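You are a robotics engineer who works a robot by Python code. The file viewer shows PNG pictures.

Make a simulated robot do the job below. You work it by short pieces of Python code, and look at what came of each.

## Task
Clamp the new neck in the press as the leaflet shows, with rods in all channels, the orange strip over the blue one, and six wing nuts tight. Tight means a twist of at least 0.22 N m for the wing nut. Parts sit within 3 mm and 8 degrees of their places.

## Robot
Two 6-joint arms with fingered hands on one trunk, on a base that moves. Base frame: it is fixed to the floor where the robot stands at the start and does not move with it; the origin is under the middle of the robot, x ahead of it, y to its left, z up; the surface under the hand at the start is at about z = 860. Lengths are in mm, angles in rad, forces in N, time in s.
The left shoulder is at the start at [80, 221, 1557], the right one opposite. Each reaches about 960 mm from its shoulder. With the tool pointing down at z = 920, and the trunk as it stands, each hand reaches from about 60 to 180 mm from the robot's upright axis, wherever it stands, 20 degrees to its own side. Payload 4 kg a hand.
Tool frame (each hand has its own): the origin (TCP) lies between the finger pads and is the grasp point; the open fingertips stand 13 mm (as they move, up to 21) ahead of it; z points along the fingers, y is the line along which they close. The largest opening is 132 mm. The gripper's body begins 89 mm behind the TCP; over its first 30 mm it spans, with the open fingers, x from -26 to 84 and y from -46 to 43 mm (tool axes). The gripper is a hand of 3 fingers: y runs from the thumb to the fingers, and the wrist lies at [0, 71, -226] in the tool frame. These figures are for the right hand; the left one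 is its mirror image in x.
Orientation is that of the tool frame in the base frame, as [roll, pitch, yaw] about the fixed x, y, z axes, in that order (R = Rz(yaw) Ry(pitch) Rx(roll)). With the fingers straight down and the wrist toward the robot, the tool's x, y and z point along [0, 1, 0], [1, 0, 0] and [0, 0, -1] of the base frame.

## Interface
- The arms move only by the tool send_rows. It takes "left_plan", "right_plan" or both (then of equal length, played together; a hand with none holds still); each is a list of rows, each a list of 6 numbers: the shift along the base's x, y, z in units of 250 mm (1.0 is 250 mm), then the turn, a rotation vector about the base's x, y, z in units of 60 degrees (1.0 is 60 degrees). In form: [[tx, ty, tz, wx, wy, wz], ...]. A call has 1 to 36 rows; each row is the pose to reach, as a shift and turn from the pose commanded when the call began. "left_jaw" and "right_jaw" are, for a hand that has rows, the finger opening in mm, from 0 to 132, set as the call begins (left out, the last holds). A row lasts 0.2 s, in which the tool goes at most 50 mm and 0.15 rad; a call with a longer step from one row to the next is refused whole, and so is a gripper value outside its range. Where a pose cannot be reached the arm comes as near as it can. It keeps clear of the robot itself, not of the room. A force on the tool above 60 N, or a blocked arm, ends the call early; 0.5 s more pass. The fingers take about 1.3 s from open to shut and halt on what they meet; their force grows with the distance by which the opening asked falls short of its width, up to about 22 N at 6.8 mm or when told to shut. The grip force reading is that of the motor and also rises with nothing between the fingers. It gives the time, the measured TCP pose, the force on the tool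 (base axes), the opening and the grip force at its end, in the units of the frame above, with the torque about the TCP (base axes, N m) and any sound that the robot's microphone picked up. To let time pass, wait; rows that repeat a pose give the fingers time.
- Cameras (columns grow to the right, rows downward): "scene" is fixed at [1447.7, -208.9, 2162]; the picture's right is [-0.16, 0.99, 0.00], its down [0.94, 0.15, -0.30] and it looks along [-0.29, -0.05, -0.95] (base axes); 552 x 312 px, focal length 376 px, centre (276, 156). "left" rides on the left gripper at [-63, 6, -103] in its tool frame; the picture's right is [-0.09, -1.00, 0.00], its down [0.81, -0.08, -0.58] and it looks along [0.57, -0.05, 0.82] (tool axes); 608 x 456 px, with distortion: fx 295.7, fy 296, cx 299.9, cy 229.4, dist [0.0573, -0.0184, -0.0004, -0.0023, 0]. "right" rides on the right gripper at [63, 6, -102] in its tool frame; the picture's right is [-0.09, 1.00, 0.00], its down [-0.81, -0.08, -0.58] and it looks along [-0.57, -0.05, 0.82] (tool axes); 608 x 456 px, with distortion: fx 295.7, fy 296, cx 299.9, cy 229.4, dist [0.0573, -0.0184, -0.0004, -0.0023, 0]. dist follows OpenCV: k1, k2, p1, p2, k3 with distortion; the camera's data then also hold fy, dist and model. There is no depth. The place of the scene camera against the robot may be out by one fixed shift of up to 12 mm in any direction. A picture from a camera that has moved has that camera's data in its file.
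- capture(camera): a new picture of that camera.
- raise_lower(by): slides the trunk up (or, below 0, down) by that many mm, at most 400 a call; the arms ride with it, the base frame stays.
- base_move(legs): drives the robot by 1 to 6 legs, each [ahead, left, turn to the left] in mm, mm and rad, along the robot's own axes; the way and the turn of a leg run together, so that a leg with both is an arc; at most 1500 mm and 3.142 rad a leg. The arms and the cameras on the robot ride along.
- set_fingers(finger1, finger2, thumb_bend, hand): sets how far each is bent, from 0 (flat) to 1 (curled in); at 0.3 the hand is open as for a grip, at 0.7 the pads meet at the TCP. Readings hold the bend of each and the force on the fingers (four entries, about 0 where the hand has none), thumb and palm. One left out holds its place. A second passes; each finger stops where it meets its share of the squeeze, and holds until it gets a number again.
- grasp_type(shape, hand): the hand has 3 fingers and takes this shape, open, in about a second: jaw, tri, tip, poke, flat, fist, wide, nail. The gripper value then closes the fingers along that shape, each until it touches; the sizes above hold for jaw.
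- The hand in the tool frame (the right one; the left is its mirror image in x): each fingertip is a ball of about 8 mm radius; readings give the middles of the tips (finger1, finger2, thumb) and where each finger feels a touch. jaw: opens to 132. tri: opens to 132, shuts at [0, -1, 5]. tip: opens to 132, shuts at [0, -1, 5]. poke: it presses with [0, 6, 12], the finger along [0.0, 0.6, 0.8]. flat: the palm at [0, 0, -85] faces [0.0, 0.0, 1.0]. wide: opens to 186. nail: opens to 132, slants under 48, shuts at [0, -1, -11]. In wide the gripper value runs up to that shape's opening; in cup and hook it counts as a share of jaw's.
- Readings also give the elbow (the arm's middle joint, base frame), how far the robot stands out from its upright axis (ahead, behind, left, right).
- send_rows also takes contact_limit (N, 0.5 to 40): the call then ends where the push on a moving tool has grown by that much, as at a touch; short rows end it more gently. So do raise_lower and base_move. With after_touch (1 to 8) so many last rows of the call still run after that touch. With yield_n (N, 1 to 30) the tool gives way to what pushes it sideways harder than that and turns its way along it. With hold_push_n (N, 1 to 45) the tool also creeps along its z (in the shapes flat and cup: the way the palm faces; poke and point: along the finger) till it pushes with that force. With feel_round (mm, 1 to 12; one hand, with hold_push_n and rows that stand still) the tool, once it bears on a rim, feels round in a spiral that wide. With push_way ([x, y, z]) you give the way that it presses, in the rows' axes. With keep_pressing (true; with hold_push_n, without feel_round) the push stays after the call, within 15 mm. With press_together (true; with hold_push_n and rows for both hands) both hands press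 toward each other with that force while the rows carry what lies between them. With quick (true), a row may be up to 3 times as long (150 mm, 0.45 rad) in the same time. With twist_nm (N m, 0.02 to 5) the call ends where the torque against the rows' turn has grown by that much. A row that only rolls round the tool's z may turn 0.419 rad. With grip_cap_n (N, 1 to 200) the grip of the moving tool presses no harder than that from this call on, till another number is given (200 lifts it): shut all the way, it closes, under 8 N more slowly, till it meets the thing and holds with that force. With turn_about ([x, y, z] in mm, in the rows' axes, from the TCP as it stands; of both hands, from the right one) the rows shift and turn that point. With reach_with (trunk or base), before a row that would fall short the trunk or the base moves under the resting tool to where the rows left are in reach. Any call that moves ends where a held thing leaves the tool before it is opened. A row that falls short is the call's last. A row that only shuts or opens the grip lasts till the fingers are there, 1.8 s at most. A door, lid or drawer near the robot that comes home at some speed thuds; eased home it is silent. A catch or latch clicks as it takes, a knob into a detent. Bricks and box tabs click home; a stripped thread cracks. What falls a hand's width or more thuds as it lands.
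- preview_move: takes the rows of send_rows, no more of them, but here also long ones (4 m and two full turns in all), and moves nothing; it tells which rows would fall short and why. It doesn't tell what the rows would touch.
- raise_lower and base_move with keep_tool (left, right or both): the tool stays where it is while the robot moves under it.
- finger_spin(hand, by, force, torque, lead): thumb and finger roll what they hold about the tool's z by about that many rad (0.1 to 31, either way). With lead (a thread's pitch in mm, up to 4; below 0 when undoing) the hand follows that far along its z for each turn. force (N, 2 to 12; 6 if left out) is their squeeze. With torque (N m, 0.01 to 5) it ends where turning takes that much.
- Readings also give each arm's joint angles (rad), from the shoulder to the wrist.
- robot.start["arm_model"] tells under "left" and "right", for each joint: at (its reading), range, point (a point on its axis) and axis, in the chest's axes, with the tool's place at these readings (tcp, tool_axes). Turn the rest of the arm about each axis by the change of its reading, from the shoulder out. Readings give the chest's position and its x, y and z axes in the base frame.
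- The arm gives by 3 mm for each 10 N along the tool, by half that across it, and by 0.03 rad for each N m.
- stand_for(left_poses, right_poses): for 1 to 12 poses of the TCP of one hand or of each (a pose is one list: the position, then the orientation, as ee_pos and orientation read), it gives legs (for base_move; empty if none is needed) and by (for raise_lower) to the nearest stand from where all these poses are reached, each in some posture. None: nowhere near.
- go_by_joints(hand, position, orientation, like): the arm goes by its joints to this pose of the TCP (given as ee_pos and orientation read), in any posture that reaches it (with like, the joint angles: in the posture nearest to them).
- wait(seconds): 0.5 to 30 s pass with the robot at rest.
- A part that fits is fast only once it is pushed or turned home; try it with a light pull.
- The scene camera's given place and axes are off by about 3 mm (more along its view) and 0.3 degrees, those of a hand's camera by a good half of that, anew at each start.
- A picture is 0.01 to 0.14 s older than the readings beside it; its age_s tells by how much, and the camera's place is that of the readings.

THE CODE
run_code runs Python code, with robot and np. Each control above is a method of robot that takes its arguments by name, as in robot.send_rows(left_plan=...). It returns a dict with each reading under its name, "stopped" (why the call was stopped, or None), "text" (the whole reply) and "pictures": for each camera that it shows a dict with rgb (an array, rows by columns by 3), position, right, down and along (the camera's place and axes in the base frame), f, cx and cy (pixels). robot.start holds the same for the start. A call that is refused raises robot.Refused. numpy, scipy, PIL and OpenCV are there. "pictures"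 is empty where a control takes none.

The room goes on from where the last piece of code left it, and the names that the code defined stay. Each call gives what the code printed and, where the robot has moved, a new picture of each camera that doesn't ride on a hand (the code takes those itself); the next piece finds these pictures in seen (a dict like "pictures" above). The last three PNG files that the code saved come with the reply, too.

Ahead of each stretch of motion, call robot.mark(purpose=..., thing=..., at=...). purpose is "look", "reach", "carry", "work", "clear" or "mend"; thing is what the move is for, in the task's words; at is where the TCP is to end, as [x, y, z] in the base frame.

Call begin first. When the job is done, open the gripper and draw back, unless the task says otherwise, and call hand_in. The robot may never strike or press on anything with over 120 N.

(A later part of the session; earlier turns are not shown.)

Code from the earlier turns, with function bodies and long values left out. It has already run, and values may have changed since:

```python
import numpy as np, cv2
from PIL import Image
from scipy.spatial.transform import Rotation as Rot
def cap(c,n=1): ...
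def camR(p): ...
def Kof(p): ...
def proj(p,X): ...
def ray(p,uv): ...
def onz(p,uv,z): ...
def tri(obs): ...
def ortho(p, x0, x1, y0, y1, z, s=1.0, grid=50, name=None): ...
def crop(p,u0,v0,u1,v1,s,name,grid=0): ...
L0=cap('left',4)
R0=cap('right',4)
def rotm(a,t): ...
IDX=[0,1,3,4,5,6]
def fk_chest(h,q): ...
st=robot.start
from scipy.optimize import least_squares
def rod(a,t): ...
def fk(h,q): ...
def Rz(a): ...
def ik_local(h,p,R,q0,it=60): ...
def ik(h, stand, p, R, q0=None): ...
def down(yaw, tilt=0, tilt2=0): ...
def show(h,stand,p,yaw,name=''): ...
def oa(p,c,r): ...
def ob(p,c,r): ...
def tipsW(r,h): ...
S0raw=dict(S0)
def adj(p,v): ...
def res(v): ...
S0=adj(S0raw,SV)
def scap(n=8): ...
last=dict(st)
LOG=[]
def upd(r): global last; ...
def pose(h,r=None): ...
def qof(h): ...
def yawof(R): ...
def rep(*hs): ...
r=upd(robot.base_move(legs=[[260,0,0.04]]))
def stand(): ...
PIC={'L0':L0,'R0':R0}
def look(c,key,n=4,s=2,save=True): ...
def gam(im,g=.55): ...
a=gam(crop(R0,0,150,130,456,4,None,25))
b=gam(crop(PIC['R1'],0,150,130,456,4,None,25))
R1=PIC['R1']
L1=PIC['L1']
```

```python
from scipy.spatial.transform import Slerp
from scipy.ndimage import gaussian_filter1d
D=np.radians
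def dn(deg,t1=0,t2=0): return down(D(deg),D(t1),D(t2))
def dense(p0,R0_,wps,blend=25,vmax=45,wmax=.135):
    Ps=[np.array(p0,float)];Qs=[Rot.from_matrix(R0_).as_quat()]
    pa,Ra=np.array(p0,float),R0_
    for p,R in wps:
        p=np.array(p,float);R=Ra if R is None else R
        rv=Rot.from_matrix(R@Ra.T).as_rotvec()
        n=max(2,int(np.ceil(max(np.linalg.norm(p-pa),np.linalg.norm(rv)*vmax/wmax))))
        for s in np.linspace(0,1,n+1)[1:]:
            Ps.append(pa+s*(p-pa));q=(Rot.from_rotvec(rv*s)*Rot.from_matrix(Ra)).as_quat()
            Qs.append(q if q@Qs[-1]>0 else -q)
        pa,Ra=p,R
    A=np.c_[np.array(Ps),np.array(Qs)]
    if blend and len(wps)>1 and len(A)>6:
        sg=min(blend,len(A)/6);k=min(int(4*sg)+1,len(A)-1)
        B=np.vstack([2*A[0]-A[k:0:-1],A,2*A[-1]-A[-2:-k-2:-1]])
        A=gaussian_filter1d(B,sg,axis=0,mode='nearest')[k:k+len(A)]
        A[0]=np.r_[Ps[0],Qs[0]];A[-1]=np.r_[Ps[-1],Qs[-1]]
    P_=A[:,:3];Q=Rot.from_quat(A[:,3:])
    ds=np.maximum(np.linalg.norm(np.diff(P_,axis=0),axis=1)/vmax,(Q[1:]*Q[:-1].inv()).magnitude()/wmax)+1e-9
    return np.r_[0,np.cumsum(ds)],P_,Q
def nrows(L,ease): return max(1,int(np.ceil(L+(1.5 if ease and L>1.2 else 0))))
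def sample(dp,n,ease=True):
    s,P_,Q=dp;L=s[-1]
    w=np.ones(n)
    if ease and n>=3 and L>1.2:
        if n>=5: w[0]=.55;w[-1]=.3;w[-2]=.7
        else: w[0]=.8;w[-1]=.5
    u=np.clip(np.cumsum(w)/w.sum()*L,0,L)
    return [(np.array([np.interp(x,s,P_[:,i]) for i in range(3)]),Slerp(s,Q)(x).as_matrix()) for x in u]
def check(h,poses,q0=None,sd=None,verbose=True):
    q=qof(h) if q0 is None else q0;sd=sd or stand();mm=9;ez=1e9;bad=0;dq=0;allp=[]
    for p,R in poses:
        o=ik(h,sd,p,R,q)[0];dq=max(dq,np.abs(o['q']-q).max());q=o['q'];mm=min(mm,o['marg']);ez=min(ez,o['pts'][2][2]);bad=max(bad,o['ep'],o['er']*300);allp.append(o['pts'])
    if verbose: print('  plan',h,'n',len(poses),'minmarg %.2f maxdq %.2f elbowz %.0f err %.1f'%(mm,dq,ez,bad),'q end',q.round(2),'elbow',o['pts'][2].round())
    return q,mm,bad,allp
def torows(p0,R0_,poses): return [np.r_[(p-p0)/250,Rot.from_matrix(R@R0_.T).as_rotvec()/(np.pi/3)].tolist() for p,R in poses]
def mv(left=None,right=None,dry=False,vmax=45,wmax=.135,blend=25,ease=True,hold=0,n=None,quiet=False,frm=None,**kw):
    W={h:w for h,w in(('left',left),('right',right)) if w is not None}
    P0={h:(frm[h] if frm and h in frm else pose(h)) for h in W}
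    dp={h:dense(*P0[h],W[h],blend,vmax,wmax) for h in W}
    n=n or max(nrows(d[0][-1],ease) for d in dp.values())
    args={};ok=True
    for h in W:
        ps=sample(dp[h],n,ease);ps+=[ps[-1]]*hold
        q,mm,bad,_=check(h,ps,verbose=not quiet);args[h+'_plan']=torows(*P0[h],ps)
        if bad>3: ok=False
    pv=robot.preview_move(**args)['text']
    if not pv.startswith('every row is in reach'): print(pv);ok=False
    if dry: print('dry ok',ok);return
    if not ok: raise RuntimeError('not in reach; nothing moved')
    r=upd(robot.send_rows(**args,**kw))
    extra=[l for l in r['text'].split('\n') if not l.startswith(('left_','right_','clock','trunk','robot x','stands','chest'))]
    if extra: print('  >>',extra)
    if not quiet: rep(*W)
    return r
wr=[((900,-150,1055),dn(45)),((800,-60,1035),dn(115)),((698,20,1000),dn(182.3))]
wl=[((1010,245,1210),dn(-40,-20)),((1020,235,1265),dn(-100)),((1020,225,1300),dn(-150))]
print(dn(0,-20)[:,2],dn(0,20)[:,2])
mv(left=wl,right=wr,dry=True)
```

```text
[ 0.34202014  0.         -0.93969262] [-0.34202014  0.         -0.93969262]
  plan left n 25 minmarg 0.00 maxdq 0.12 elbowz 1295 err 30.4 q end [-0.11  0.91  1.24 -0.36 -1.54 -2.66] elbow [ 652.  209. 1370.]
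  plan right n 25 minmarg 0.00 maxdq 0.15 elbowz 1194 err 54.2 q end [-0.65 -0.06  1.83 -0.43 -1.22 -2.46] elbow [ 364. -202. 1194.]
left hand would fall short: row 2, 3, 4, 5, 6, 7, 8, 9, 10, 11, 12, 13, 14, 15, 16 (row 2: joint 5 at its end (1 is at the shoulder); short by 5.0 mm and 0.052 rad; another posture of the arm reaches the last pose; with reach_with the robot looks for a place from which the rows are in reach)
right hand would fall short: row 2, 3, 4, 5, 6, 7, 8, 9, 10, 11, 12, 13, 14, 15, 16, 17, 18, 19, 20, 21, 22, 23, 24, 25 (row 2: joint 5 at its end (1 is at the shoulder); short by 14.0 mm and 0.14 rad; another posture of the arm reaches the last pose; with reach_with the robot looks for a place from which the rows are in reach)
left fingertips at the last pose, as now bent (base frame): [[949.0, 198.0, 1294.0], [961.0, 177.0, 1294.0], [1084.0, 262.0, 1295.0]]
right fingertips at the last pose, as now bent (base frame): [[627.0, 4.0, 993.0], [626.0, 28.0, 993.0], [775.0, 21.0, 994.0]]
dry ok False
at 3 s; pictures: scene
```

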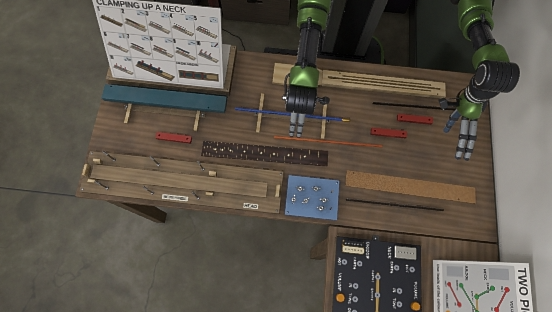

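```python
def fkw(h,q,sd=None):
    sd=sd or stand();p,R,pts,_=fk(h,q);B=Rz(sd[2]);o=np.array([sd[0],sd[1],sd[3]]);return B@p+o,B@R,pts@B.T+o
def solve(h,p,R,near=None,sd=None):
    s=ik(h,sd or stand(),p,R)
    s=[o for o in s if abs(o['q'][3])<2.0] or s
    if not s: raise RuntimeError('no IK')
    near=qof(h) if near is None else near
    return min(s,key=lambda o:np.abs(o['q']-near).sum())['q']
def jpath(h,p,R,k=10,q1=None,q0=None,lift=0,start=None):
    q0=qof(h) if q0 is None else q0;q1=solve(h,p,R,q0) if q1 is None else q1
    e0=(start or pose(h))[0]-fkw(h,q0)[0]
    w=[]
    for s in np.linspace(0,1,k+1)[1:-1]:
        a,b,_=fkw(h,q0+s*(q1-q0));w.append((a+e0*(1-s)+[0,0,lift*np.sin(np.pi*s)],b))
    return w+[(np.array(p,float),R)]
wr=jpath('right',(698,20,985),dn(182.3));wl=jpath('left',(1020,225,1300),dn(-150))
for a,b in zip(wr,wl):print(a[0].round(),a[1][:,2].round(2),b[0].round(),b[1][:,2].round(2))
mv(left=wl,right=wr,dry=True,blend=10)
```

```text
[ 957. -147. 1029.] [ 0.12  0.12 -0.98] [1023.  236. 1172.] [ 0.66 -0.11 -0.74]
[ 952.  -96. 1007.] [ 0.16  0.25 -0.96] [1034.  215. 1190.] [ 0.65 -0.25 -0.72]
[934. -49. 990.] [ 0.14  0.35 -0.92] [1038.  197. 1207.] [ 0.6  -0.36 -0.72]
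[906. -10. 977.] [ 0.09  0.43 -0.9 ] [1038.  183. 1221.] [ 0.51 -0.44 -0.74]
[870.  19. 967.] [ 0.01  0.45 -0.89] [1034.  175. 1233.] [ 0.41 -0.48 -0.78]
[830.  38. 961.] [-0.07  0.43 -0.9 ] [1029.  173. 1244.] [ 0.3  -0.47 -0.83]
[790.  45. 958.] [-0.12  0.36 -0.93] [1023.  178. 1255.] [ 0.2  -0.41 -0.89]
[753.  43. 960.] [-0.14  0.25 -0.96] [1019.  188. 1267.] [ 0.11 -0.31 -0.94]
[722.  34. 968.] [-0.1   0.13 -0.99] [1018.  205. 1281.] [ 0.04 -0.17 -0.98]
[698.  20. 985.] [ 0.  0. -1.] [1020.  225. 1300.] [ 0.  0. -1.]
  plan left n 26 minmarg 0.08 maxdq 0.11 elbowz 1290 err 0.0 q end [-0.11  0.91  1.24 -0.36 -1.54 -2.66] elbow [ 652.  209. 1370.]
  plan right n 26 minmarg 0.03 maxdq 0.10 elbowz 1194 err 0.0 q end [-0.65 -0.06  1.79 -0.44 -1.18 -2.44] elbow [ 363. -202. 1194.]
right hand would fall short: row 26 (row 26: joint 5 at its end (1 is at the shoulder); short by 4.0 mm and 4.835 rad; another posture of the arm reaches the last pose; with reach_with the robot looks for a place from which the rows are in reach)
left fingertips at the last pose, as now bent (base frame): [[949.0, 198.0, 1294.0], [961.0, 177.0, 1294.0], [1084.0, 262.0, 1295.0]]
right fingertips at the last pose, as now bent (base frame): [[627.0, 4.0, 978.0], [626.0, 28.0, 978.0], [775.0, 21.0, 979.0]]
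dry ok False
at 3 s; pictures: scene
```

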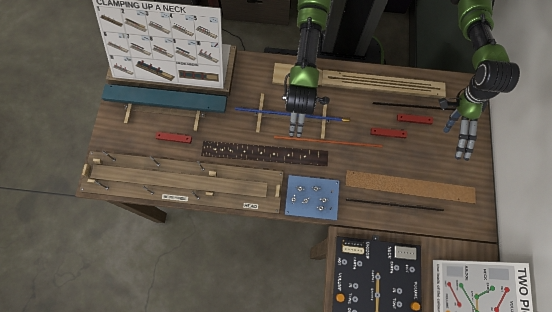

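```python
def torows(p0,R0_,poses):
    rows=[];prev=np.zeros(3)
    for p,R in poses:
        rv=Rot.from_matrix(R@R0_.T).as_rotvec();n=np.linalg.norm(rv)
        if n>1:
            alt=rv*(1-2*np.pi/n)
            if np.linalg.norm(alt-prev)<np.linalg.norm(rv-prev):rv=alt
        prev=rv;rows.append(np.r_[(p-p0)/250,rv/(np.pi/3)].tolist())
    return rows
wr=jpath('right',(698,20,975),dn(182.3),lift=30)
robot.mark(purpose='reach',thing='neck',at=[698,20,975])
mv(left=wl,right=wr,blend=10,right_jaw=90)
look('right','R2');look('left','L2');print(last['right_fingertips'])
```

```text
plan left n 26 minmarg 0.08 maxdq 0.11 elbowz 1290 err 0.0 q end [-0.11  0.91  1.24 -0.36 -1.54 -2.66] elbow [ 652.  209. 1370.]
  plan right n 26 minmarg 0.01 maxdq 0.11 elbowz 1194 err 0.0 q end [-0.65 -0.06  1.76 -0.44 -1.15 -2.42] elbow [ 363. -203. 1194.]
  >> ["left joints allow a turn about the tool's z of: [0.349, -1.396]", "right joints allow a turn about the tool's z of: [1.396, -0.349]"]
t 9.0 stopped None | base [258.1, 9.5, 0.04] chest [262.1, 6.7, 1570.5]
  left [1019.4  224.5 1300.4] yaw -149.93 z [-0.003 -0.004 -1.   ] F [-0.7, -0.2, -0.1] T [0.03, -0.03, 0.0] w 131.9 g 0.0 q [-0.11  0.91  1.24 -0.36 -1.55 -2.66]
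  right [699.7  16.9 971.9] yaw -177.78 z [-0.004 -0.004 -1.   ] F [0.1, -0.3, -0.8] T [-0.01, 0.02, 0.02] w 91.1 g 0.0 q [-0.64 -0.06  1.76 -0.44 -1.15 -2.43]
[[11.7, 53.1, 6.6], [-12.5, 53.2, 5.2], [0.1, -53.8, 4.0]]
at 9 s; pictures: scene, R2.png, L2.png
```

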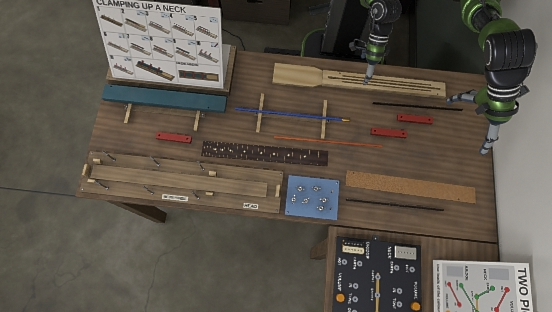

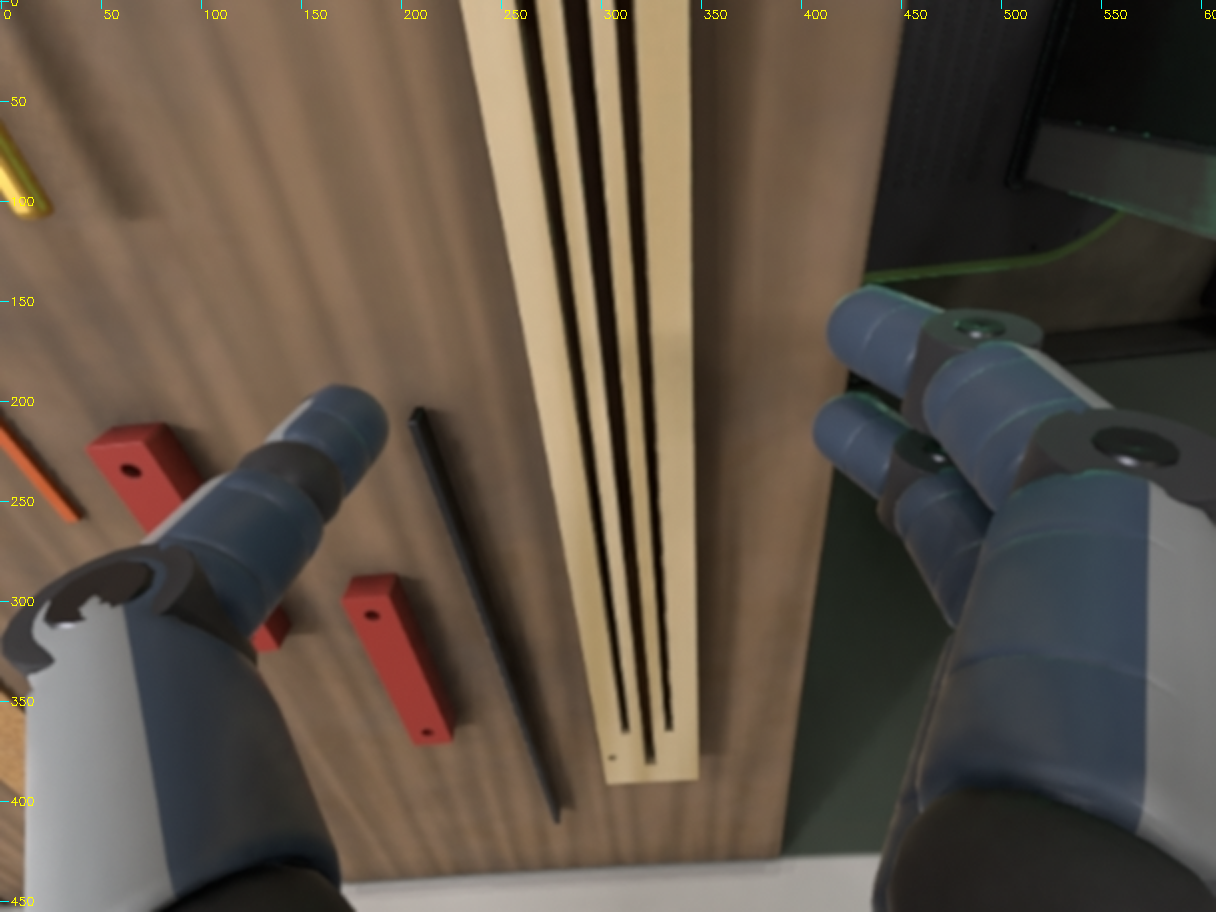

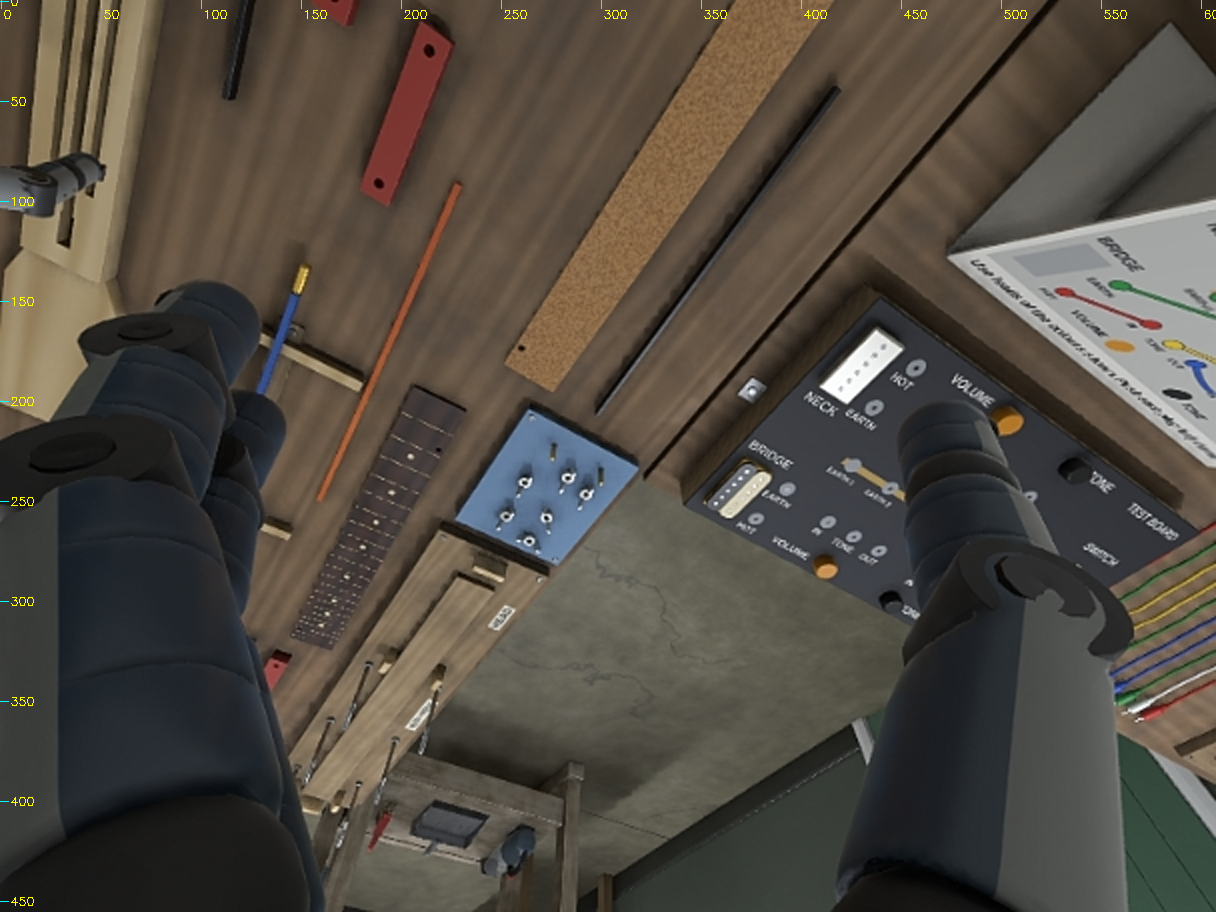

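```python
L2=PIC['L2'];R2=PIC['R2']
ortho(L2,600,3200,-3200,200,0,0.42,200,'a.png')
S1=scap()
h=lambda u,v:(u/2-.25,v/2-.25)
print('heel hole',tri([(R2,h(612,758)),(S0,proj(S0,[705.5,316,875]))]))
print('bar hole',tri([(R2,h(371.5,615.5)),(L0,oa(L0,892-650,295))]))
print('bar hole',tri([(R2,h(427,732.5)),(L0,oa(L0,1032-650,289))]))
print('bar2 hole',tri([(R2,h(130.5,470.5)),(L2,h(379,183.5))]))
print('bar2 hole',tri([(L0,oa(L0,906-650,383)),(L2,h(429,50))]))
print('chan end',tri([(R2,h(625,733)),(L0,h(999,390))]))
print('chan end',tri([(R2,h(670,731)),(L0,h(1055,407))]))
a=ortho(R2,640,800,-60,400,885,3.5,20);b=ortho(L2,640,800,-300,160,885,3.5,20)
Image.fromarray(np.vstack([a,b])).save('b.png')
```

```text
heel hole (array([708.19183953, 314.15694863, 879.3538933 ]), [array([0.1, 0.1]), array([-0.,  0.])])
bar hole (array([824.31298565, 185.60727359, 872.12007118]), [array([-0.,  0.]), array([0., 0.])])
bar hole (array([819.50561801, 291.36995058, 871.820816  ]), [array([-0.3,  0.1]), array([0.3, 0.1])])
bar2 hole (array([892.78838652,  89.71705472, 875.02648799]), [array([1.6, 0.7]), array([0.2, 0.8])])
bar2 hole (array([887.31852326, 195.24008191, 878.56594768]), [array([-0. , -0.2]), array([ 0. , -0.2])])
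chan end (array([699.28190974, 289.84670985, 878.00179177]), [array([ 0.2, -0. ]), array([-0.3, -0.1])])
chan end (array([673.51917734, 289.15810244, 878.07212144]), [array([-0.4,  0. ]), array([0.6, 0.2])])
at 9 s; pictures: a.png, b.png
```

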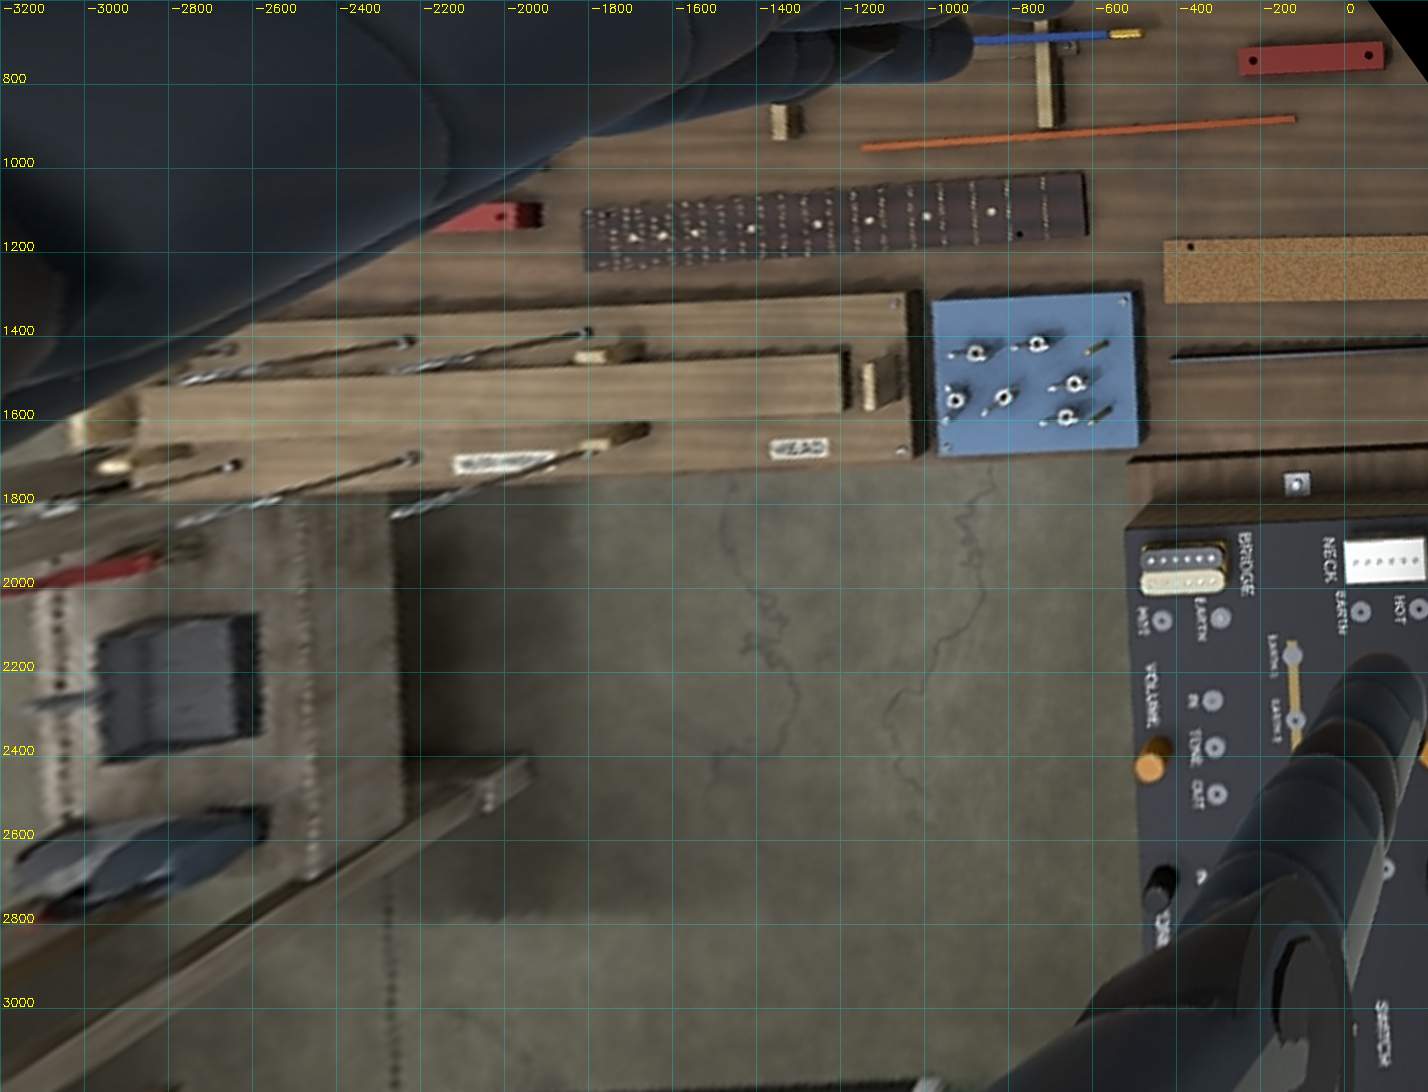

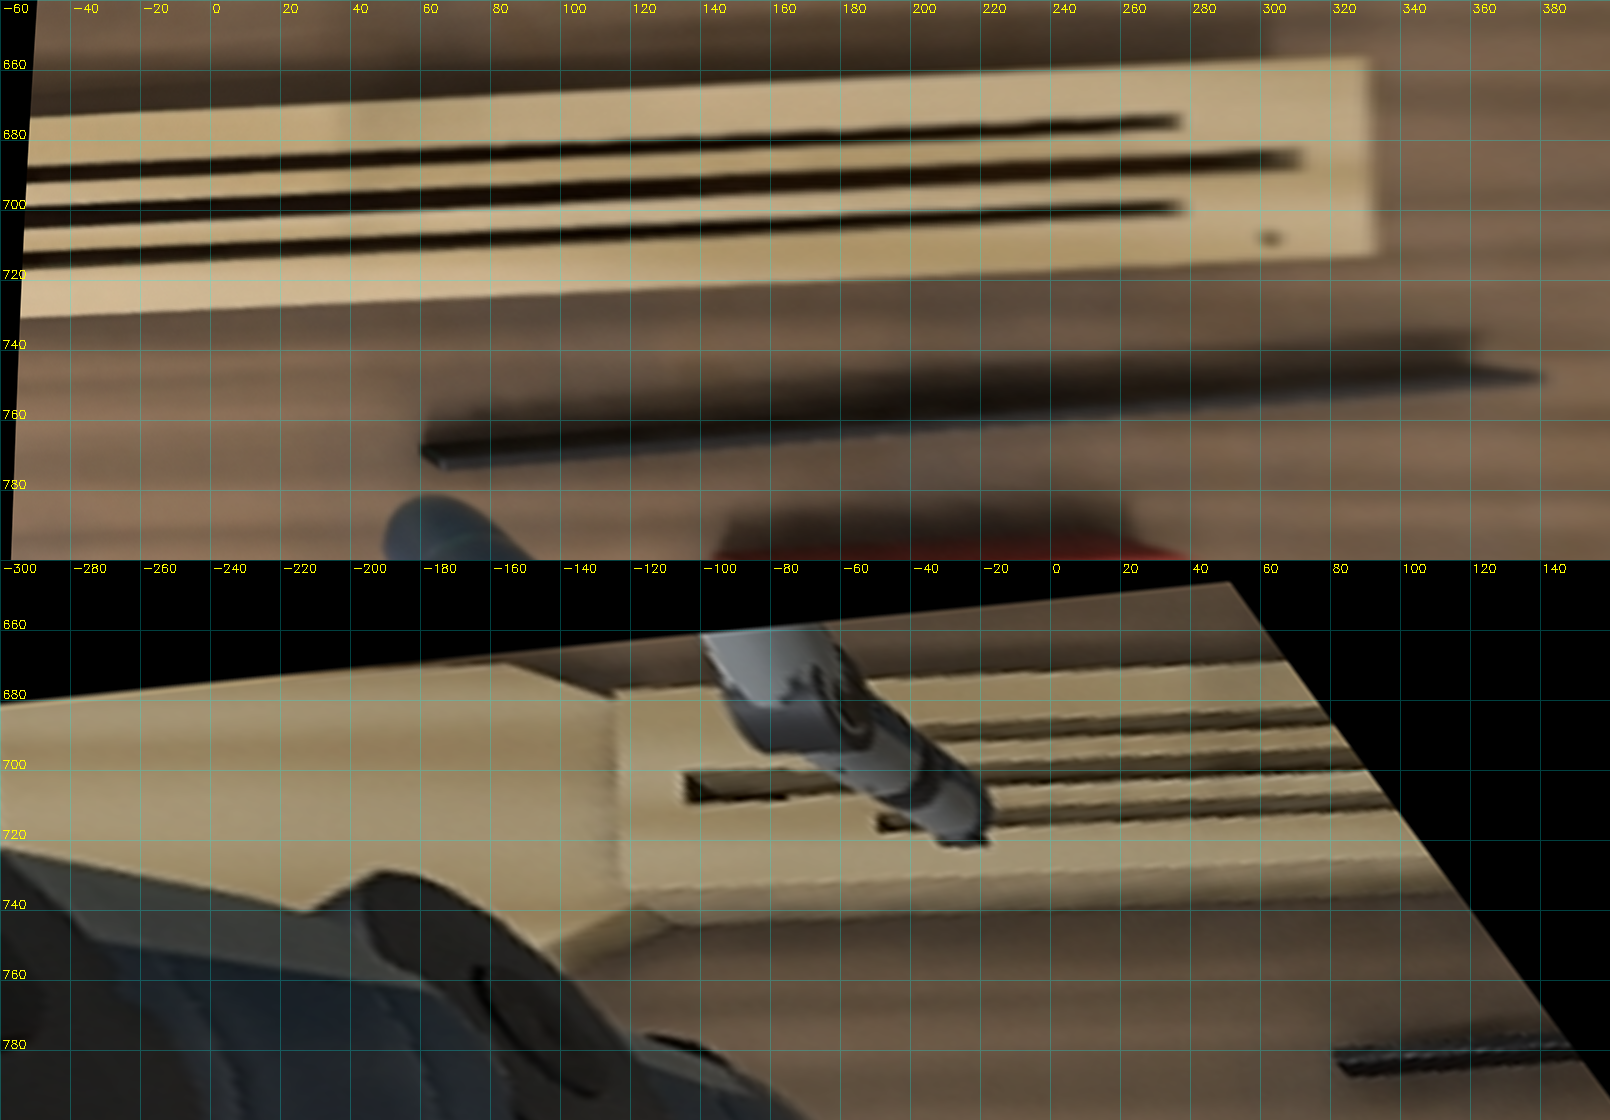

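```python
del h
PIC['S0']=S0raw;S0raw['hand']='scene'
for k,hh in(('L0','left'),('R0','right')):PIC[k]['ee']=pose(hh,st);PIC[k]['hand']=hh;PIC[k]['rd']=st
def blob(p,uv,r,sign=-1,it=3):
    g=p['rgbf'].mean(2)*sign;u,v=uv
    for _ in range(it):
        R=int(np.ceil(r*1.9))+1;ui,vi=int(round(u)),int(round(v))
        y0,y1,x0,x1=max(vi-R,0),min(vi+R+1,g.shape[0]),max(ui-R,0),min(ui+R+1,g.shape[1])
        w=g[y0:y1,x0:x1];yy,xx=np.mgrid[y0:y1,x0:x1];d=np.hypot(xx-u,yy-v)
        bg=np.median(w[(d>r*1.15)&(d<r*1.9)]);pk=w[d<=r].max()
        m=np.clip((w-bg)/(pk-bg+1e-6)-.35,0,.4)*(d<=r*1.25)
        u,v=(m*xx).sum()/m.sum(),(m*yy).sum()/m.sum()
    return np.array([u,v])
H=lambda u,v:np.array([u/2-.25,v/2-.25])
OBS=[]
def add(name,key,uv,r=None,sign=-1,sig=.3):
    global OBS
    q=blob(PIC[key],uv,r,sign) if r else np.array(uv,float)
    OBS=[o for o in OBS if not(o[0]==name and o[1]==key)]
    OBS.append((name,key,q,sig));return q
add('b1a','L0',H(838,124),5);add('b1b','L0',H(791,318),4);add('b2b','L0',H(726,128),5);add('ckb','L0',H(498,339),2.5)
add('ckb','L1',H(721,398),3)
add('b2b','L2',H(429,50),4);add('b2a','L2',H(379,183.5),4);add('cka','L2',H(521,348),2.5)
add('b1a','R2',H(371.5,615.5),4);add('b1b','R2',H(427,732.5),3);add('b2a','R2',H(130.5,470.5),5);add('nheel','R2',H(612,758),2.5)
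for n,uv in zip(['d2','d3','d4','d5','d6','d7','d8'],[(778,55),(771.5,211),(767.5,319),(764.5,397.5),(762,482),(760,541),(759,573)]):add(n,'R1',H(*uv),5 if uv[1]<400 else 3,1)
for n,uv in zip(['d3','d4','d5'],[(1196,153),(1162,240),(1127,333)]):add(n,'R0',H(*uv),4.5,1)
for n,uv in zip(['d1','d2','d3','d4','d5'],[(411,456),(391,492),(376,522),(362,547),(346,577)]):add(n,'L2',H(*uv),2,1,.4)
add('caulh','R0',H(914,576),3);add('caulh','R1',H(566,691),2.5);add('b3b','R1',H(725.5,698),2.5);add('b3a','R1',H(721,765),2)
add('scr1','R1',H(940,244),5,1,.5)
for n,X,sg in [('b1a',(822.7,185,876.5),-1),('b1b',(817.6,288.5,878.4),-1),('b2b',(888.5,195.3,876),-1),('b2a',(893,90,875),-1),('ckb',(1099.5,406,865.5),-1),('cka',(1066,29,875),-1),('nheel',(705.5,316,875),-1),('caulh',(911,-527.9,897.9),-1),
               ('d1',(1033.5,-151,875),1),('d2',(1038,-210,875),1),('d3',(1042,-262.5,875),1),('d4',(1045.5,-309,875),1),('d5',(1050,-369.5,875),1)]:
    add(n,'S0',proj(S0,X),1.3,sg,.35)
def tri_named(n,cams):
    return tri([(cams[k],uv) for m,k,uv,s in OBS if m==n])[0]
for n in ['d3','d4','d5']:
    print(n,[(k,onz(PIC[k] if k!='S0' else S0,uv,866).round(1).tolist()) for m,k,uv,s in OBS if m==n])
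```

```text
d3 [('R1', [1035.5, -209.1, 866.0]), ('R0', [1039.6, -262.9, 866.0]), ('L2', [1035.4, -261.9, 866.0]), ('S0', [1039.2, -263.0, 866.0])]
d4 [('R1', [1039.5, -261.6, 866.0]), ('R0', [1043.2, -309.8, 866.0]), ('L2', [1039.0, -309.0, 866.0]), ('S0', [1043.3, -309.4, 866.0])]
d5 [('R1', [1043.0, -308.4, 866.0]), ('R0', [1047.6, -370.6, 866.0]), ('L2', [1043.1, -369.8, 866.0]), ('S0', [1047.1, -370.5, 866.0])]
at 9 s; pictures: none, as the robot has not moved
```

```python
OBS=[o for o in OBS if not(o[1]=='R1' and o[0][0]=='d')]
for n,uv in zip(['d1','d2','d3','d4','d5','d6','d7'],[(778,55),(771.5,211),(767.5,319),(764.5,397.5),(762,482),(760,541),(759,573)]):add(n,'R1',H(*uv),5 if uv[1]<400 else 3,1)
add('ch1','R2',H(625,734),sig=.8);add('ch1','L0',H(998,391),sig=.8);add('ch2','R2',H(670,732),sig=.8);add('ch2','L0',H(1054,408),sig=.8)
for k,p in PIC.items():
    if p['hand']!='scene':
        e,R=p['ee'];print(k,(R.T@(p['position']-e)).round(2),(camR(p)@R).round(4).ravel())
```

```text
L0 [ -63.87    6.65 -102.64] [-9.150e-02 -9.958e-01 -7.000e-04  8.148e-01 -7.440e-02 -5.749e-01
  5.724e-01 -5.310e-02  8.182e-01]
R0 [  60.65    4.58 -102.18] [-9.380e-02  9.956e-01  5.000e-04 -8.145e-01 -7.650e-02 -5.751e-01
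 -5.726e-01 -5.440e-02  8.181e-01]
L1 [ -63.88    7.04 -102.89] [-9.110e-02 -9.958e-01 -2.000e-04  8.147e-01 -7.440e-02 -5.752e-01
  5.727e-01 -5.260e-02  8.180e-01]
R1 [  60.8     6.7  -101.93] [-0.0941  0.9956  0.0012 -0.8152 -0.0764 -0.5742 -0.5715 -0.055   0.8187]
R2 [  62.75    5.9  -103.22] [-0.0929  0.9957  0.0015 -0.8141 -0.075  -0.5759 -0.5733 -0.0547  0.8175]
L2 [ -63.78    7.8  -102.19] [-0.0945 -0.9955 -0.0025  0.8143 -0.0759 -0.5755  0.5727 -0.0564  0.8178]
at 9 s; pictures: none, as the robot has not moved
```

```python
MNT={'left':np.zeros(6),'right':np.zeros(6),'scene':np.zeros(6)}
def corr(p,m=None,e=None):
    # m: mount error in camera axes; e: pose error in world axes
    m=MNT[p['hand']] if m is None else m
    M=camR(p);q=dict(p)
    pos=p['position']+M.T@m[:3];Rw=M.T@Rot.from_rotvec(m[3:]).as_matrix()
    if e is not None: pos=pos+e[:3];Rw=Rot.from_rotvec(e[3:]).as_matrix()@Rw
    q['position']=pos;q['right'],q['down'],q['along']=Rw.T
    return q
def ba(sp=.3,sr=.0006,pics=None,verbose=True,obs=None):
    pics=pics or PIC;obs=obs or OBS
    names=[n for n in sorted({o[0] for o in obs}) if sum(o[0]==n for o in obs)>=2]
    ob_=[o for o in obs if o[0] in names];keys=sorted({o[1] for o in ob_})
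    c0={k:corr(pics[k]) for k in keys}
    X0=np.array([tri([(c0[k],uv) for m,k,uv,s in ob_ if m==n])[0] for n in names])
    byk={k:([names.index(o[0]) for o in ob_ if o[1]==k],np.array([o[2] for o in ob_ if o[1]==k]),np.array([o[3] for o in ob_ if o[1]==k])) for k in keys}
    nk=len(keys);sc=np.array([1,1,1,.001,.001,.001])
    def un(v): return dict(zip(['left','right','scene'],v[:18].reshape(3,6)*sc)),dict(zip(keys,v[18:18+6*nk].reshape(nk,6)*sc)),v[18+6*nk:].reshape(-1,3)
    def res(v):
        m,e,X=un(v);o=[]
        for k in keys:
            i,uv,s=byk[k];o.append(((proj(corr(pics[k],m[pics[k]['hand']],e[k]),X[i])-uv)/s[:,None]).ravel())
        for k in keys:
            f=.01 if pics[k]['hand']=='scene' else 1
            o.append(e[k]/np.array([sp]*3+[sr]*3)/f)
        o+=[m['left']/np.array([1.5,1.5,2.5,.003,.003,.003]),m['right']/np.array([1.5,1.5,2.5,.003,.003,.003]),m['scene']/np.array([8,8,8,.006,.006,.006])]
        return np.nan_to_num(np.concatenate(o))
    v0=np.r_[np.concatenate([MNT[h]/sc for h in['left','right','scene']]),np.zeros(6*nk),X0.ravel()]
    f=least_squares(res,v0,loss='soft_l1',f_scale=2.5);m,e,X=un(f.x)
    if verbose:
        print('cost',round(2*f.cost,1),'dof',2*len(ob_)-3*len(names))
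        for h in m:print(h,(m[h]/sc).round(2))
        for k in keys:
            i,uv,s=byk[k];rr=proj(corr(pics[k],m[pics[k]['hand']],e[k]),X[i])-uv
            print(k,(e[k]/sc).round(2),'rms %.2f'%np.sqrt((rr**2).mean()),[(names[j],r_.round(1).tolist()) for j,r_ in zip(i,rr) if np.abs(r_).max()>1])
    return m,e,dict(zip(names,X))
m,e,X=ba(.1,.0002);print({k:v.round(1).tolist() for k,v in X.items()})
m2,e2,X2=ba(1,.001);print({k:v.round(1).tolist() for k,v in X2.items()})
```

```text
cost 16.0 dof 43
left [ 1.26 -0.52  0.04 -0.65  3.3  -2.32]
right [ 0.08  0.25  2.4   0.29 -0.04 -3.98]
scene [ 5.1   4.11 -4.7   0.21 10.6  -3.54]
L0 [ 0.02 -0.    0.01  0.   -0.04 -0.01] rms 0.17 []
L1 [-0.01 -0.   -0.01 -0.01  0.02  0.01] rms 0.12 []
L2 [ 0.01  0.    0.    0.   -0.02  0.02] rms 0.06 []
R0 [-0.    0.01 -0.01  0.01  0.01  0.02] rms 0.05 []
R1 [-0.01 -0.01  0.01 -0.01  0.   -0.02] rms 0.05 []
R2 [-0.01  0.   -0.   -0.    0.01  0.01] rms 0.22 []
S0 [0. 0. 0. 0. 0. 0.] rms 0.13 []
{'b1a': [822.3, 184.2, 873.0], 'b1b': [817.0, 288.5, 872.7], 'b2a': [893.7, 91.1, 873.5], 'b2b': [888.4, 194.8, 873.3], 'caulh': [911.8, -529.0, 895.5], 'ch1': [698.0, 288.6, 878.2], 'ch2': [672.6, 288.0, 878.2], 'cka': [1062.9, 29.8, 860.9], 'ckb': [1100.3, 406.6, 861.9], 'd1': [1030.7, -151.3, 863.1], 'd2': [1035.3, -210.5, 863.4], 'd3': [1039.5, -263.2, 863.2], 'd4': [1043.1, -310.1, 863.3], 'd5': [1047.8, -370.9, 863.3], 'nheel': [707.9, 313.1, 878.2]}
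cost 12.2 dof 43
left [ 1.12 -0.27 -0.5  -0.76  2.09 -1.51]
right [-0.18  0.52  1.22 -0.23 -0.24 -1.75]
scene [ 5.7   3.32 -4.81  0.26 10.21 -2.75]
L0 [ 0.37 -0.24  0.09 -0.01 -0.24 -0.07] rms 0.16 []
L1 [-0.27 -0.27 -0.27 -0.16  0.14  0.02] rms 0.04 []
L2 [ 0.52 -0.05  0.19 -0.11 -0.28  0.2 ] rms 0.05 []
R0 [-0.16  0.33 -0.08 -0.02  0.15  0.19] rms 0.04 []
R1 [-0.21 -0.24  0.04  0.01 -0.01 -0.21] rms 0.04 []
R2 [-0.3   0.38 -0.02  0.04  0.01  0.15] rms 0.21 []
S0 [0. 0. 0. 0. 0. 0.] rms 0.11 []
{'b1a': [822.5, 184.1, 874.1], 'b1b': [817.3, 288.2, 873.9], 'b2a': [893.8, 90.9, 874.4], 'b2b': [888.6, 194.6, 874.4], 'caulh': [910.8, -528.7, 896.8], 'ch1': [698.4, 288.4, 879.7], 'ch2': [673.1, 287.8, 879.7], 'cka': [1062.8, 29.6, 862.3], 'ckb': [1099.8, 405.6, 863.9], 'd1': [1030.5, -151.4, 864.6], 'd2': [1034.9, -210.5, 864.8], 'd3': [1039.0, -263.2, 864.6], 'd4': [1042.6, -310.1, 864.7], 'd5': [1047.1, -371.0, 864.7], 'nheel': [708.3, 312.7, 879.7]}
at 9 s; pictures: none, as the robot has not moved
```

```python
MNT=m
def C(k): return corr(PIC[k])
def samp(p,X):
    uv=np.nan_to_num(proj(p,X),nan=-100).astype(np.float32)
    return cv2.remap(p['rgbf'],uv[...,0],uv[...,1],cv2.INTER_CUBIC)
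def prof(p,c,d,half,z,along=4,step=.1):
    # profile through c (x,y) along direction d, averaged across
    d=np.array([d[0],d[1],0.]);d/=np.linalg.norm(d);n=np.array([-d[1],d[0],0])
    t=np.arange(-half,half+1e-6,step);a=np.linspace(-along,along,9)
    X=np.array([c[0],c[1],z])+t[None,:,None]*d+a[:,None,None]*n
    return t,samp(p,X).mean(0)
from scipy.signal import find_peaks
def edges(p,c,d,half,z,along=4,thr=.25,ch=None,sm=4):
    t,v=prof(p,c,d,half,z,along);g=v.mean(1) if ch is None else v@np.array(ch,float)
    dg=gaussian_filter1d(g,sm,order=1)*10
    pk,_=find_peaks(np.abs(dg),height=np.abs(dg).max()*thr,distance=8,prominence=np.abs(dg).max()*thr*.6)
    return [(round(float(t[i]),1),int(dg[i])) for i in pk]
for y in(-40,0,50,100,150,200,260):print(y,edges(C('R2'),(698-.042*y,y),(1,.042),36,878.2))
print(edges(C('R2'),(670,343),(-.042,1),20,878.2))
for y in(-115,-90,20,50):print('L2',y,edges(C('L2'),(698-.042*y,y),(1,.042),45,878.2))
print(edges(C('L2'),(702,-110),(-.042,1),30,878.2,along=2))
print('head',tri([(C('R0'),H(711,338)),(corr(PIC['S0']),proj(S0raw,[755,-337,860]))]),tri([(C('R0'),H(564,371)),(C('R1'),H(102,461))]))
```

```text
-40 [(-26.8, 70), (-12.5, -78), (-7.6, 85), (-0.8, -93), (5.8, 84), (12.5, -86), (17.8, 75), (31.8, -69)]
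0 [(-27.2, 64), (-12.7, -71), (-7.8, 73), (-1.1, -83), (5.4, 80), (12.3, -77), (17.4, 67), (31.4, -59)]
50 [(-27.6, 57), (-13.1, -60), (-8.3, 61), (-1.3, -64), (4.9, 71), (11.9, -68), (16.8, 61), (31.1, -53)]
100 [(-28.2, 57), (-13.3, -59), (-8.9, 62), (-1.7, -61), (4.5, 66), (11.7, -64), (16.3, 57), (30.9, -47)]
150 [(-28.4, 53), (-13.4, -54), (-9.2, 56), (-1.9, -53), (4.0, 58), (11.3, -61), (15.9, 46), (30.4, -37)]
200 [(-28.9, 49), (-13.8, -52), (-9.9, 47), (-2.2, -45), (3.5, 49), (11.1, -52), (15.3, 43), (30.0, -27)]
260 [(-29.1, 39), (-14.2, -48), (-10.1, 49), (-3.0, -41), (3.3, 45), (10.5, -46), (14.7, 43), (29.4, -24)]
[(-1.1, -13)]
L2 -115 [(-41.3, 56), (-26.6, 44), (31.2, -20)]
L2 -90 [(-42.8, 84), (-2.6, -37), (4.8, -27), (6.8, 77)]
L2 20 [(-27.4, 55), (-13.6, -35), (-10.1, -20), (-8.0, 62), (-2.0, -42), (5.0, 65), (11.3, -31), (15.0, -20), (17.0, 64), (30.5, -18)]
L2 50 [(-27.4, 45), (-13.8, -38), (-8.2, 59), (-2.2, -42), (4.9, 64), (11.1, -32), (14.7, -19), (16.9, 63), (30.4, -18)]
[(-18.1, 15), (1.1, -46)]
head (array([ 759.46923834, -317.39622922,  869.12911682]), [array([ 0.3, -0.9]), array([-0.2, -0.2])]) (array([ 673.28874969, -320.48655238,  873.45297324]), [array([-0. , -0.2]), array([0.1, 0.2])])
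at 9 s; pictures: none, as the robot has not moved
```

```python
def nomcam(h):
    s=1 if h=='right' else -1
    c=np.array([63*s,6,-102.5]);a=np.array([-.5725*s,-.0543,.818]);a/=np.linalg.norm(a)
    r=np.cross([0,0,1.],a)*-1;r/=np.linalg.norm(r)
    if r[1]*s<0:r=-r
    return c,np.array([r,np.cross(a,r),a])
for h in('left','right'):print(nomcam(h)[1].round(4).ravel())
def cam2tool(p):
    c,M=nomcam(p['hand']);R=camR(p).T@M
    return p['position']-R@c,R
rdpose=pose
_pc={}
def pose(h,r=None):
    if r is not None: return rdpose(h,r)
    if _pc.get(h,(None,))[0]!=len(LOG):
        p=robot.capture(camera=h)['pictures'][h];p['hand']=h;_pc[h]=(len(LOG),cam2tool(p))
    a,b=_pc[h][1];return a.copy(),b.copy()
def rep(*hs):
    print('t',last['clock'],'stopped',last['stopped'],'| stand',np.round(stand(),3))
    for h in hs:
        p,R=pose(h)
        print(' ',h,p.round(1),'rd-',(np.array(last[h+'_ee_pos'])-p).round(1),'yaw %.2f'%np.degrees(yawof(R)),'z',R[:2,2].round(3),'F',last[h+'_force'],'T',last[h+'_torque'],'w',last[h+'_width'],'g',last[h+'_finger_force'],'q',qof(h).round(2))
rep('left','right')
robot.mark(purpose='reach',thing='neck',at=[700,0,877])
mv(right=[((700.1,0,915),dn(182.8)),((700.1,0,877),dn(182.8))],right_jaw=76,vmax=30,blend=10)
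look('right','R3');print(last['right_fingertips'],last['right_finger forces'])
```

```text
[-0.0944 -0.9955  0.      0.8144 -0.0772 -0.5751  0.5725 -0.0543  0.8181]
[-0.0944  0.9955 -0.     -0.8144 -0.0772 -0.5751 -0.5725 -0.0543  0.8181]
t 9.0 stopped None | stand [2.6210e+02 6.7000e+00 4.2000e-02 1.5705e+03]
  left [1017.7  224.4 1300.1] rd- [1.7 0.1 0.3] yaw -149.93 z [-0.001 -0.003] F [-0.7, -0.2, -0.1] T [0.03, -0.03, 0.0] w 131.9 g 0.0 q [-0.11  0.91  1.24 -0.36 -1.55 -2.66]
  right [699.9  17.3 972.7] rd- [-0.2 -0.4 -0.8] yaw -177.69 z [-0.003 -0.003] F [0.1, -0.3, -0.8] T [-0.01, 0.02, 0.02] w 91.1 g 0.0 q [-0.64 -0.06  1.76 -0.44 -1.15 -2.43]
  plan right n 5 minmarg 0.58 maxdq 0.08 elbowz 1193 err 0.0 q end [-0.6  -0.06  1.47 -0.49 -0.87 -2.33] elbow [ 364. -202. 1194.]
  >> ["right joints allow a turn about the tool's z of: [2.094, -0.349]"]
t 10.5 stopped None | stand [2.6220e+02 6.6000e+00 4.2000e-02 1.5705e+03]
  right [6.980e+02 7.000e-01 8.782e+02] rd- [ 1.4 -0.1  0.7] yaw -177.03 z [-0.001  0.004] F [-0.9, 0.4, 0.2] T [-0.02, 0.02, -0.01] w 74.8 g 0.2 q [-0.6  -0.06  1.48 -0.48 -0.87 -2.34]
[[12.5, 44.8, 5.0], [-11.6, 45.3, 5.5], [0.5, -47.5, 4.0]] [0.1, 0.0, 0.0, 0.1, 0.0, 0.1]
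at 11 s; pictures: scene, R3.png
```

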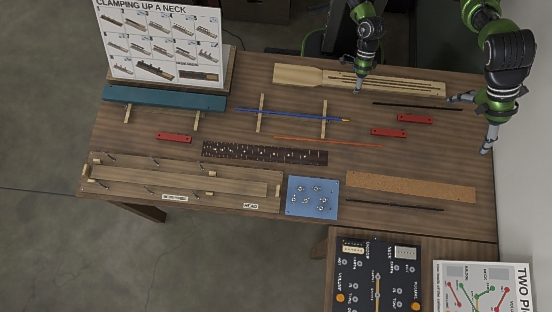

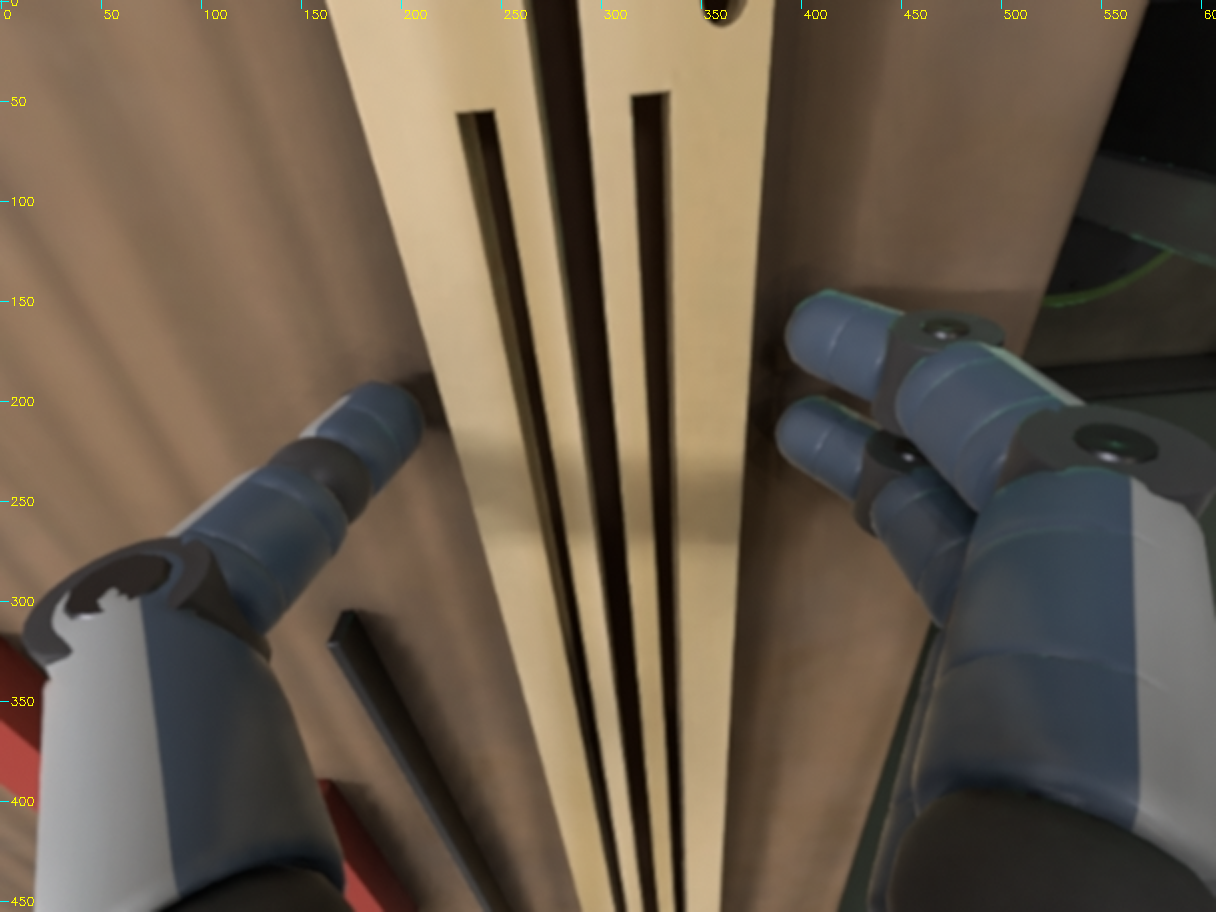

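```python
np.set_printoptions(suppress=True,linewidth=170)
for y in(-40,0,50,100):print(y,edges(C('R3'),(698-.042*y,y),(1,.042),36,878.2))
p,R=pose('right')
mv(right=[(p+[.8,0,-3],R)],right_jaw=0,hold=3)
print(last['right_fingertips'],last['right_finger forces'])
p,R=pose('right')
robot.mark(purpose='carry',thing='neck',at=(p+[0,0,15]).tolist())
mv(right=[(p+[0,0,15],R)],vmax=7,hold=2)
print(last['right_fingertips'],last['right_finger forces'])
look('right','R4');
```

```text
-40 [(-28.5, 93), (-14.5, -73), (-9.0, 111), (-2.6, -128), (4.4, 88), (10.8, -110), (16.5, 85), (30.3, -87)]
0 [(-28.9, 95), (-14.8, -72), (-9.5, 98), (-2.9, -113), (4.0, 86), (10.5, -98), (13.3, 29), (16.0, 72), (30.0, -81)]
50 [(-29.4, 71), (-15.2, -52), (-10.0, 85), (-3.3, -95), (3.5, 86), (10.2, -95), (12.8, 29), (15.5, 68), (29.5, -60)]
100 [(-29.9, 69), (-14.5, -52), (-10.5, 73), (-3.7, -75), (2.9, 75), (9.8, -76), (14.9, 70), (29.1, -56)]
  plan right n 4 minmarg 0.67 maxdq 0.01 elbowz 1194 err 0.0 q end [-0.6  -0.06  1.47 -0.49 -0.86 -2.33] elbow [ 363. -202. 1194.]
  >> ["right joints allow a turn about the tool's z of: [2.269, -0.349]"]
t 12.0 stopped None | stand [ 262.4      6.7      0.042 1570.5  ]
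  right [698.9  -0.1 874.9] rd- [2.1 0.4 0.1] yaw -177.14 z [-0.004  0.005] F [0.8, -0.7, -0.3] T [-0.01, 0.14, 0.01] w 53.0 g 22.1 q [-0.6  -0.06  1.47 -0.49 -0.86 -2.33]
[[12.3, 34.8, 5.1], [-12.4, 35.1, 4.5], [0.3, -34.2, 3.4]] [9.8, 9.7, 0.1, 0.0, 18.8, 0.0]
  plan right n 6 minmarg 0.64 maxdq 0.02 elbowz 1194 err 0.0 q end [-0.6  -0.07  1.53 -0.47 -0.9  -2.36] elbow [ 360. -205. 1194.]
  >> ["right joints allow a turn about the tool's z of: [1.92, -0.349]"]
t 13.3 stopped None | stand [ 262.5      6.6      0.042 1570.5  ]
  right [700.5   0.3 890.8] rd- [-0.5  0.5 -2. ] yaw -177.11 z [-0.     0.004] F [0.1, -0.5, -5.5] T [0.0, -0.01, 0.0] w 53.0 g 22.1 q [-0.6  -0.07  1.52 -0.47 -0.9  -2.36]
[[12.3, 34.8, 5.1], [-12.4, 35.1, 4.5], [0.3, -34.2, 3.4]] [10.3, 10.5, 0.0, 0.0, 20.8, 0.0]
at 13 s; pictures: scene, R4.png
```

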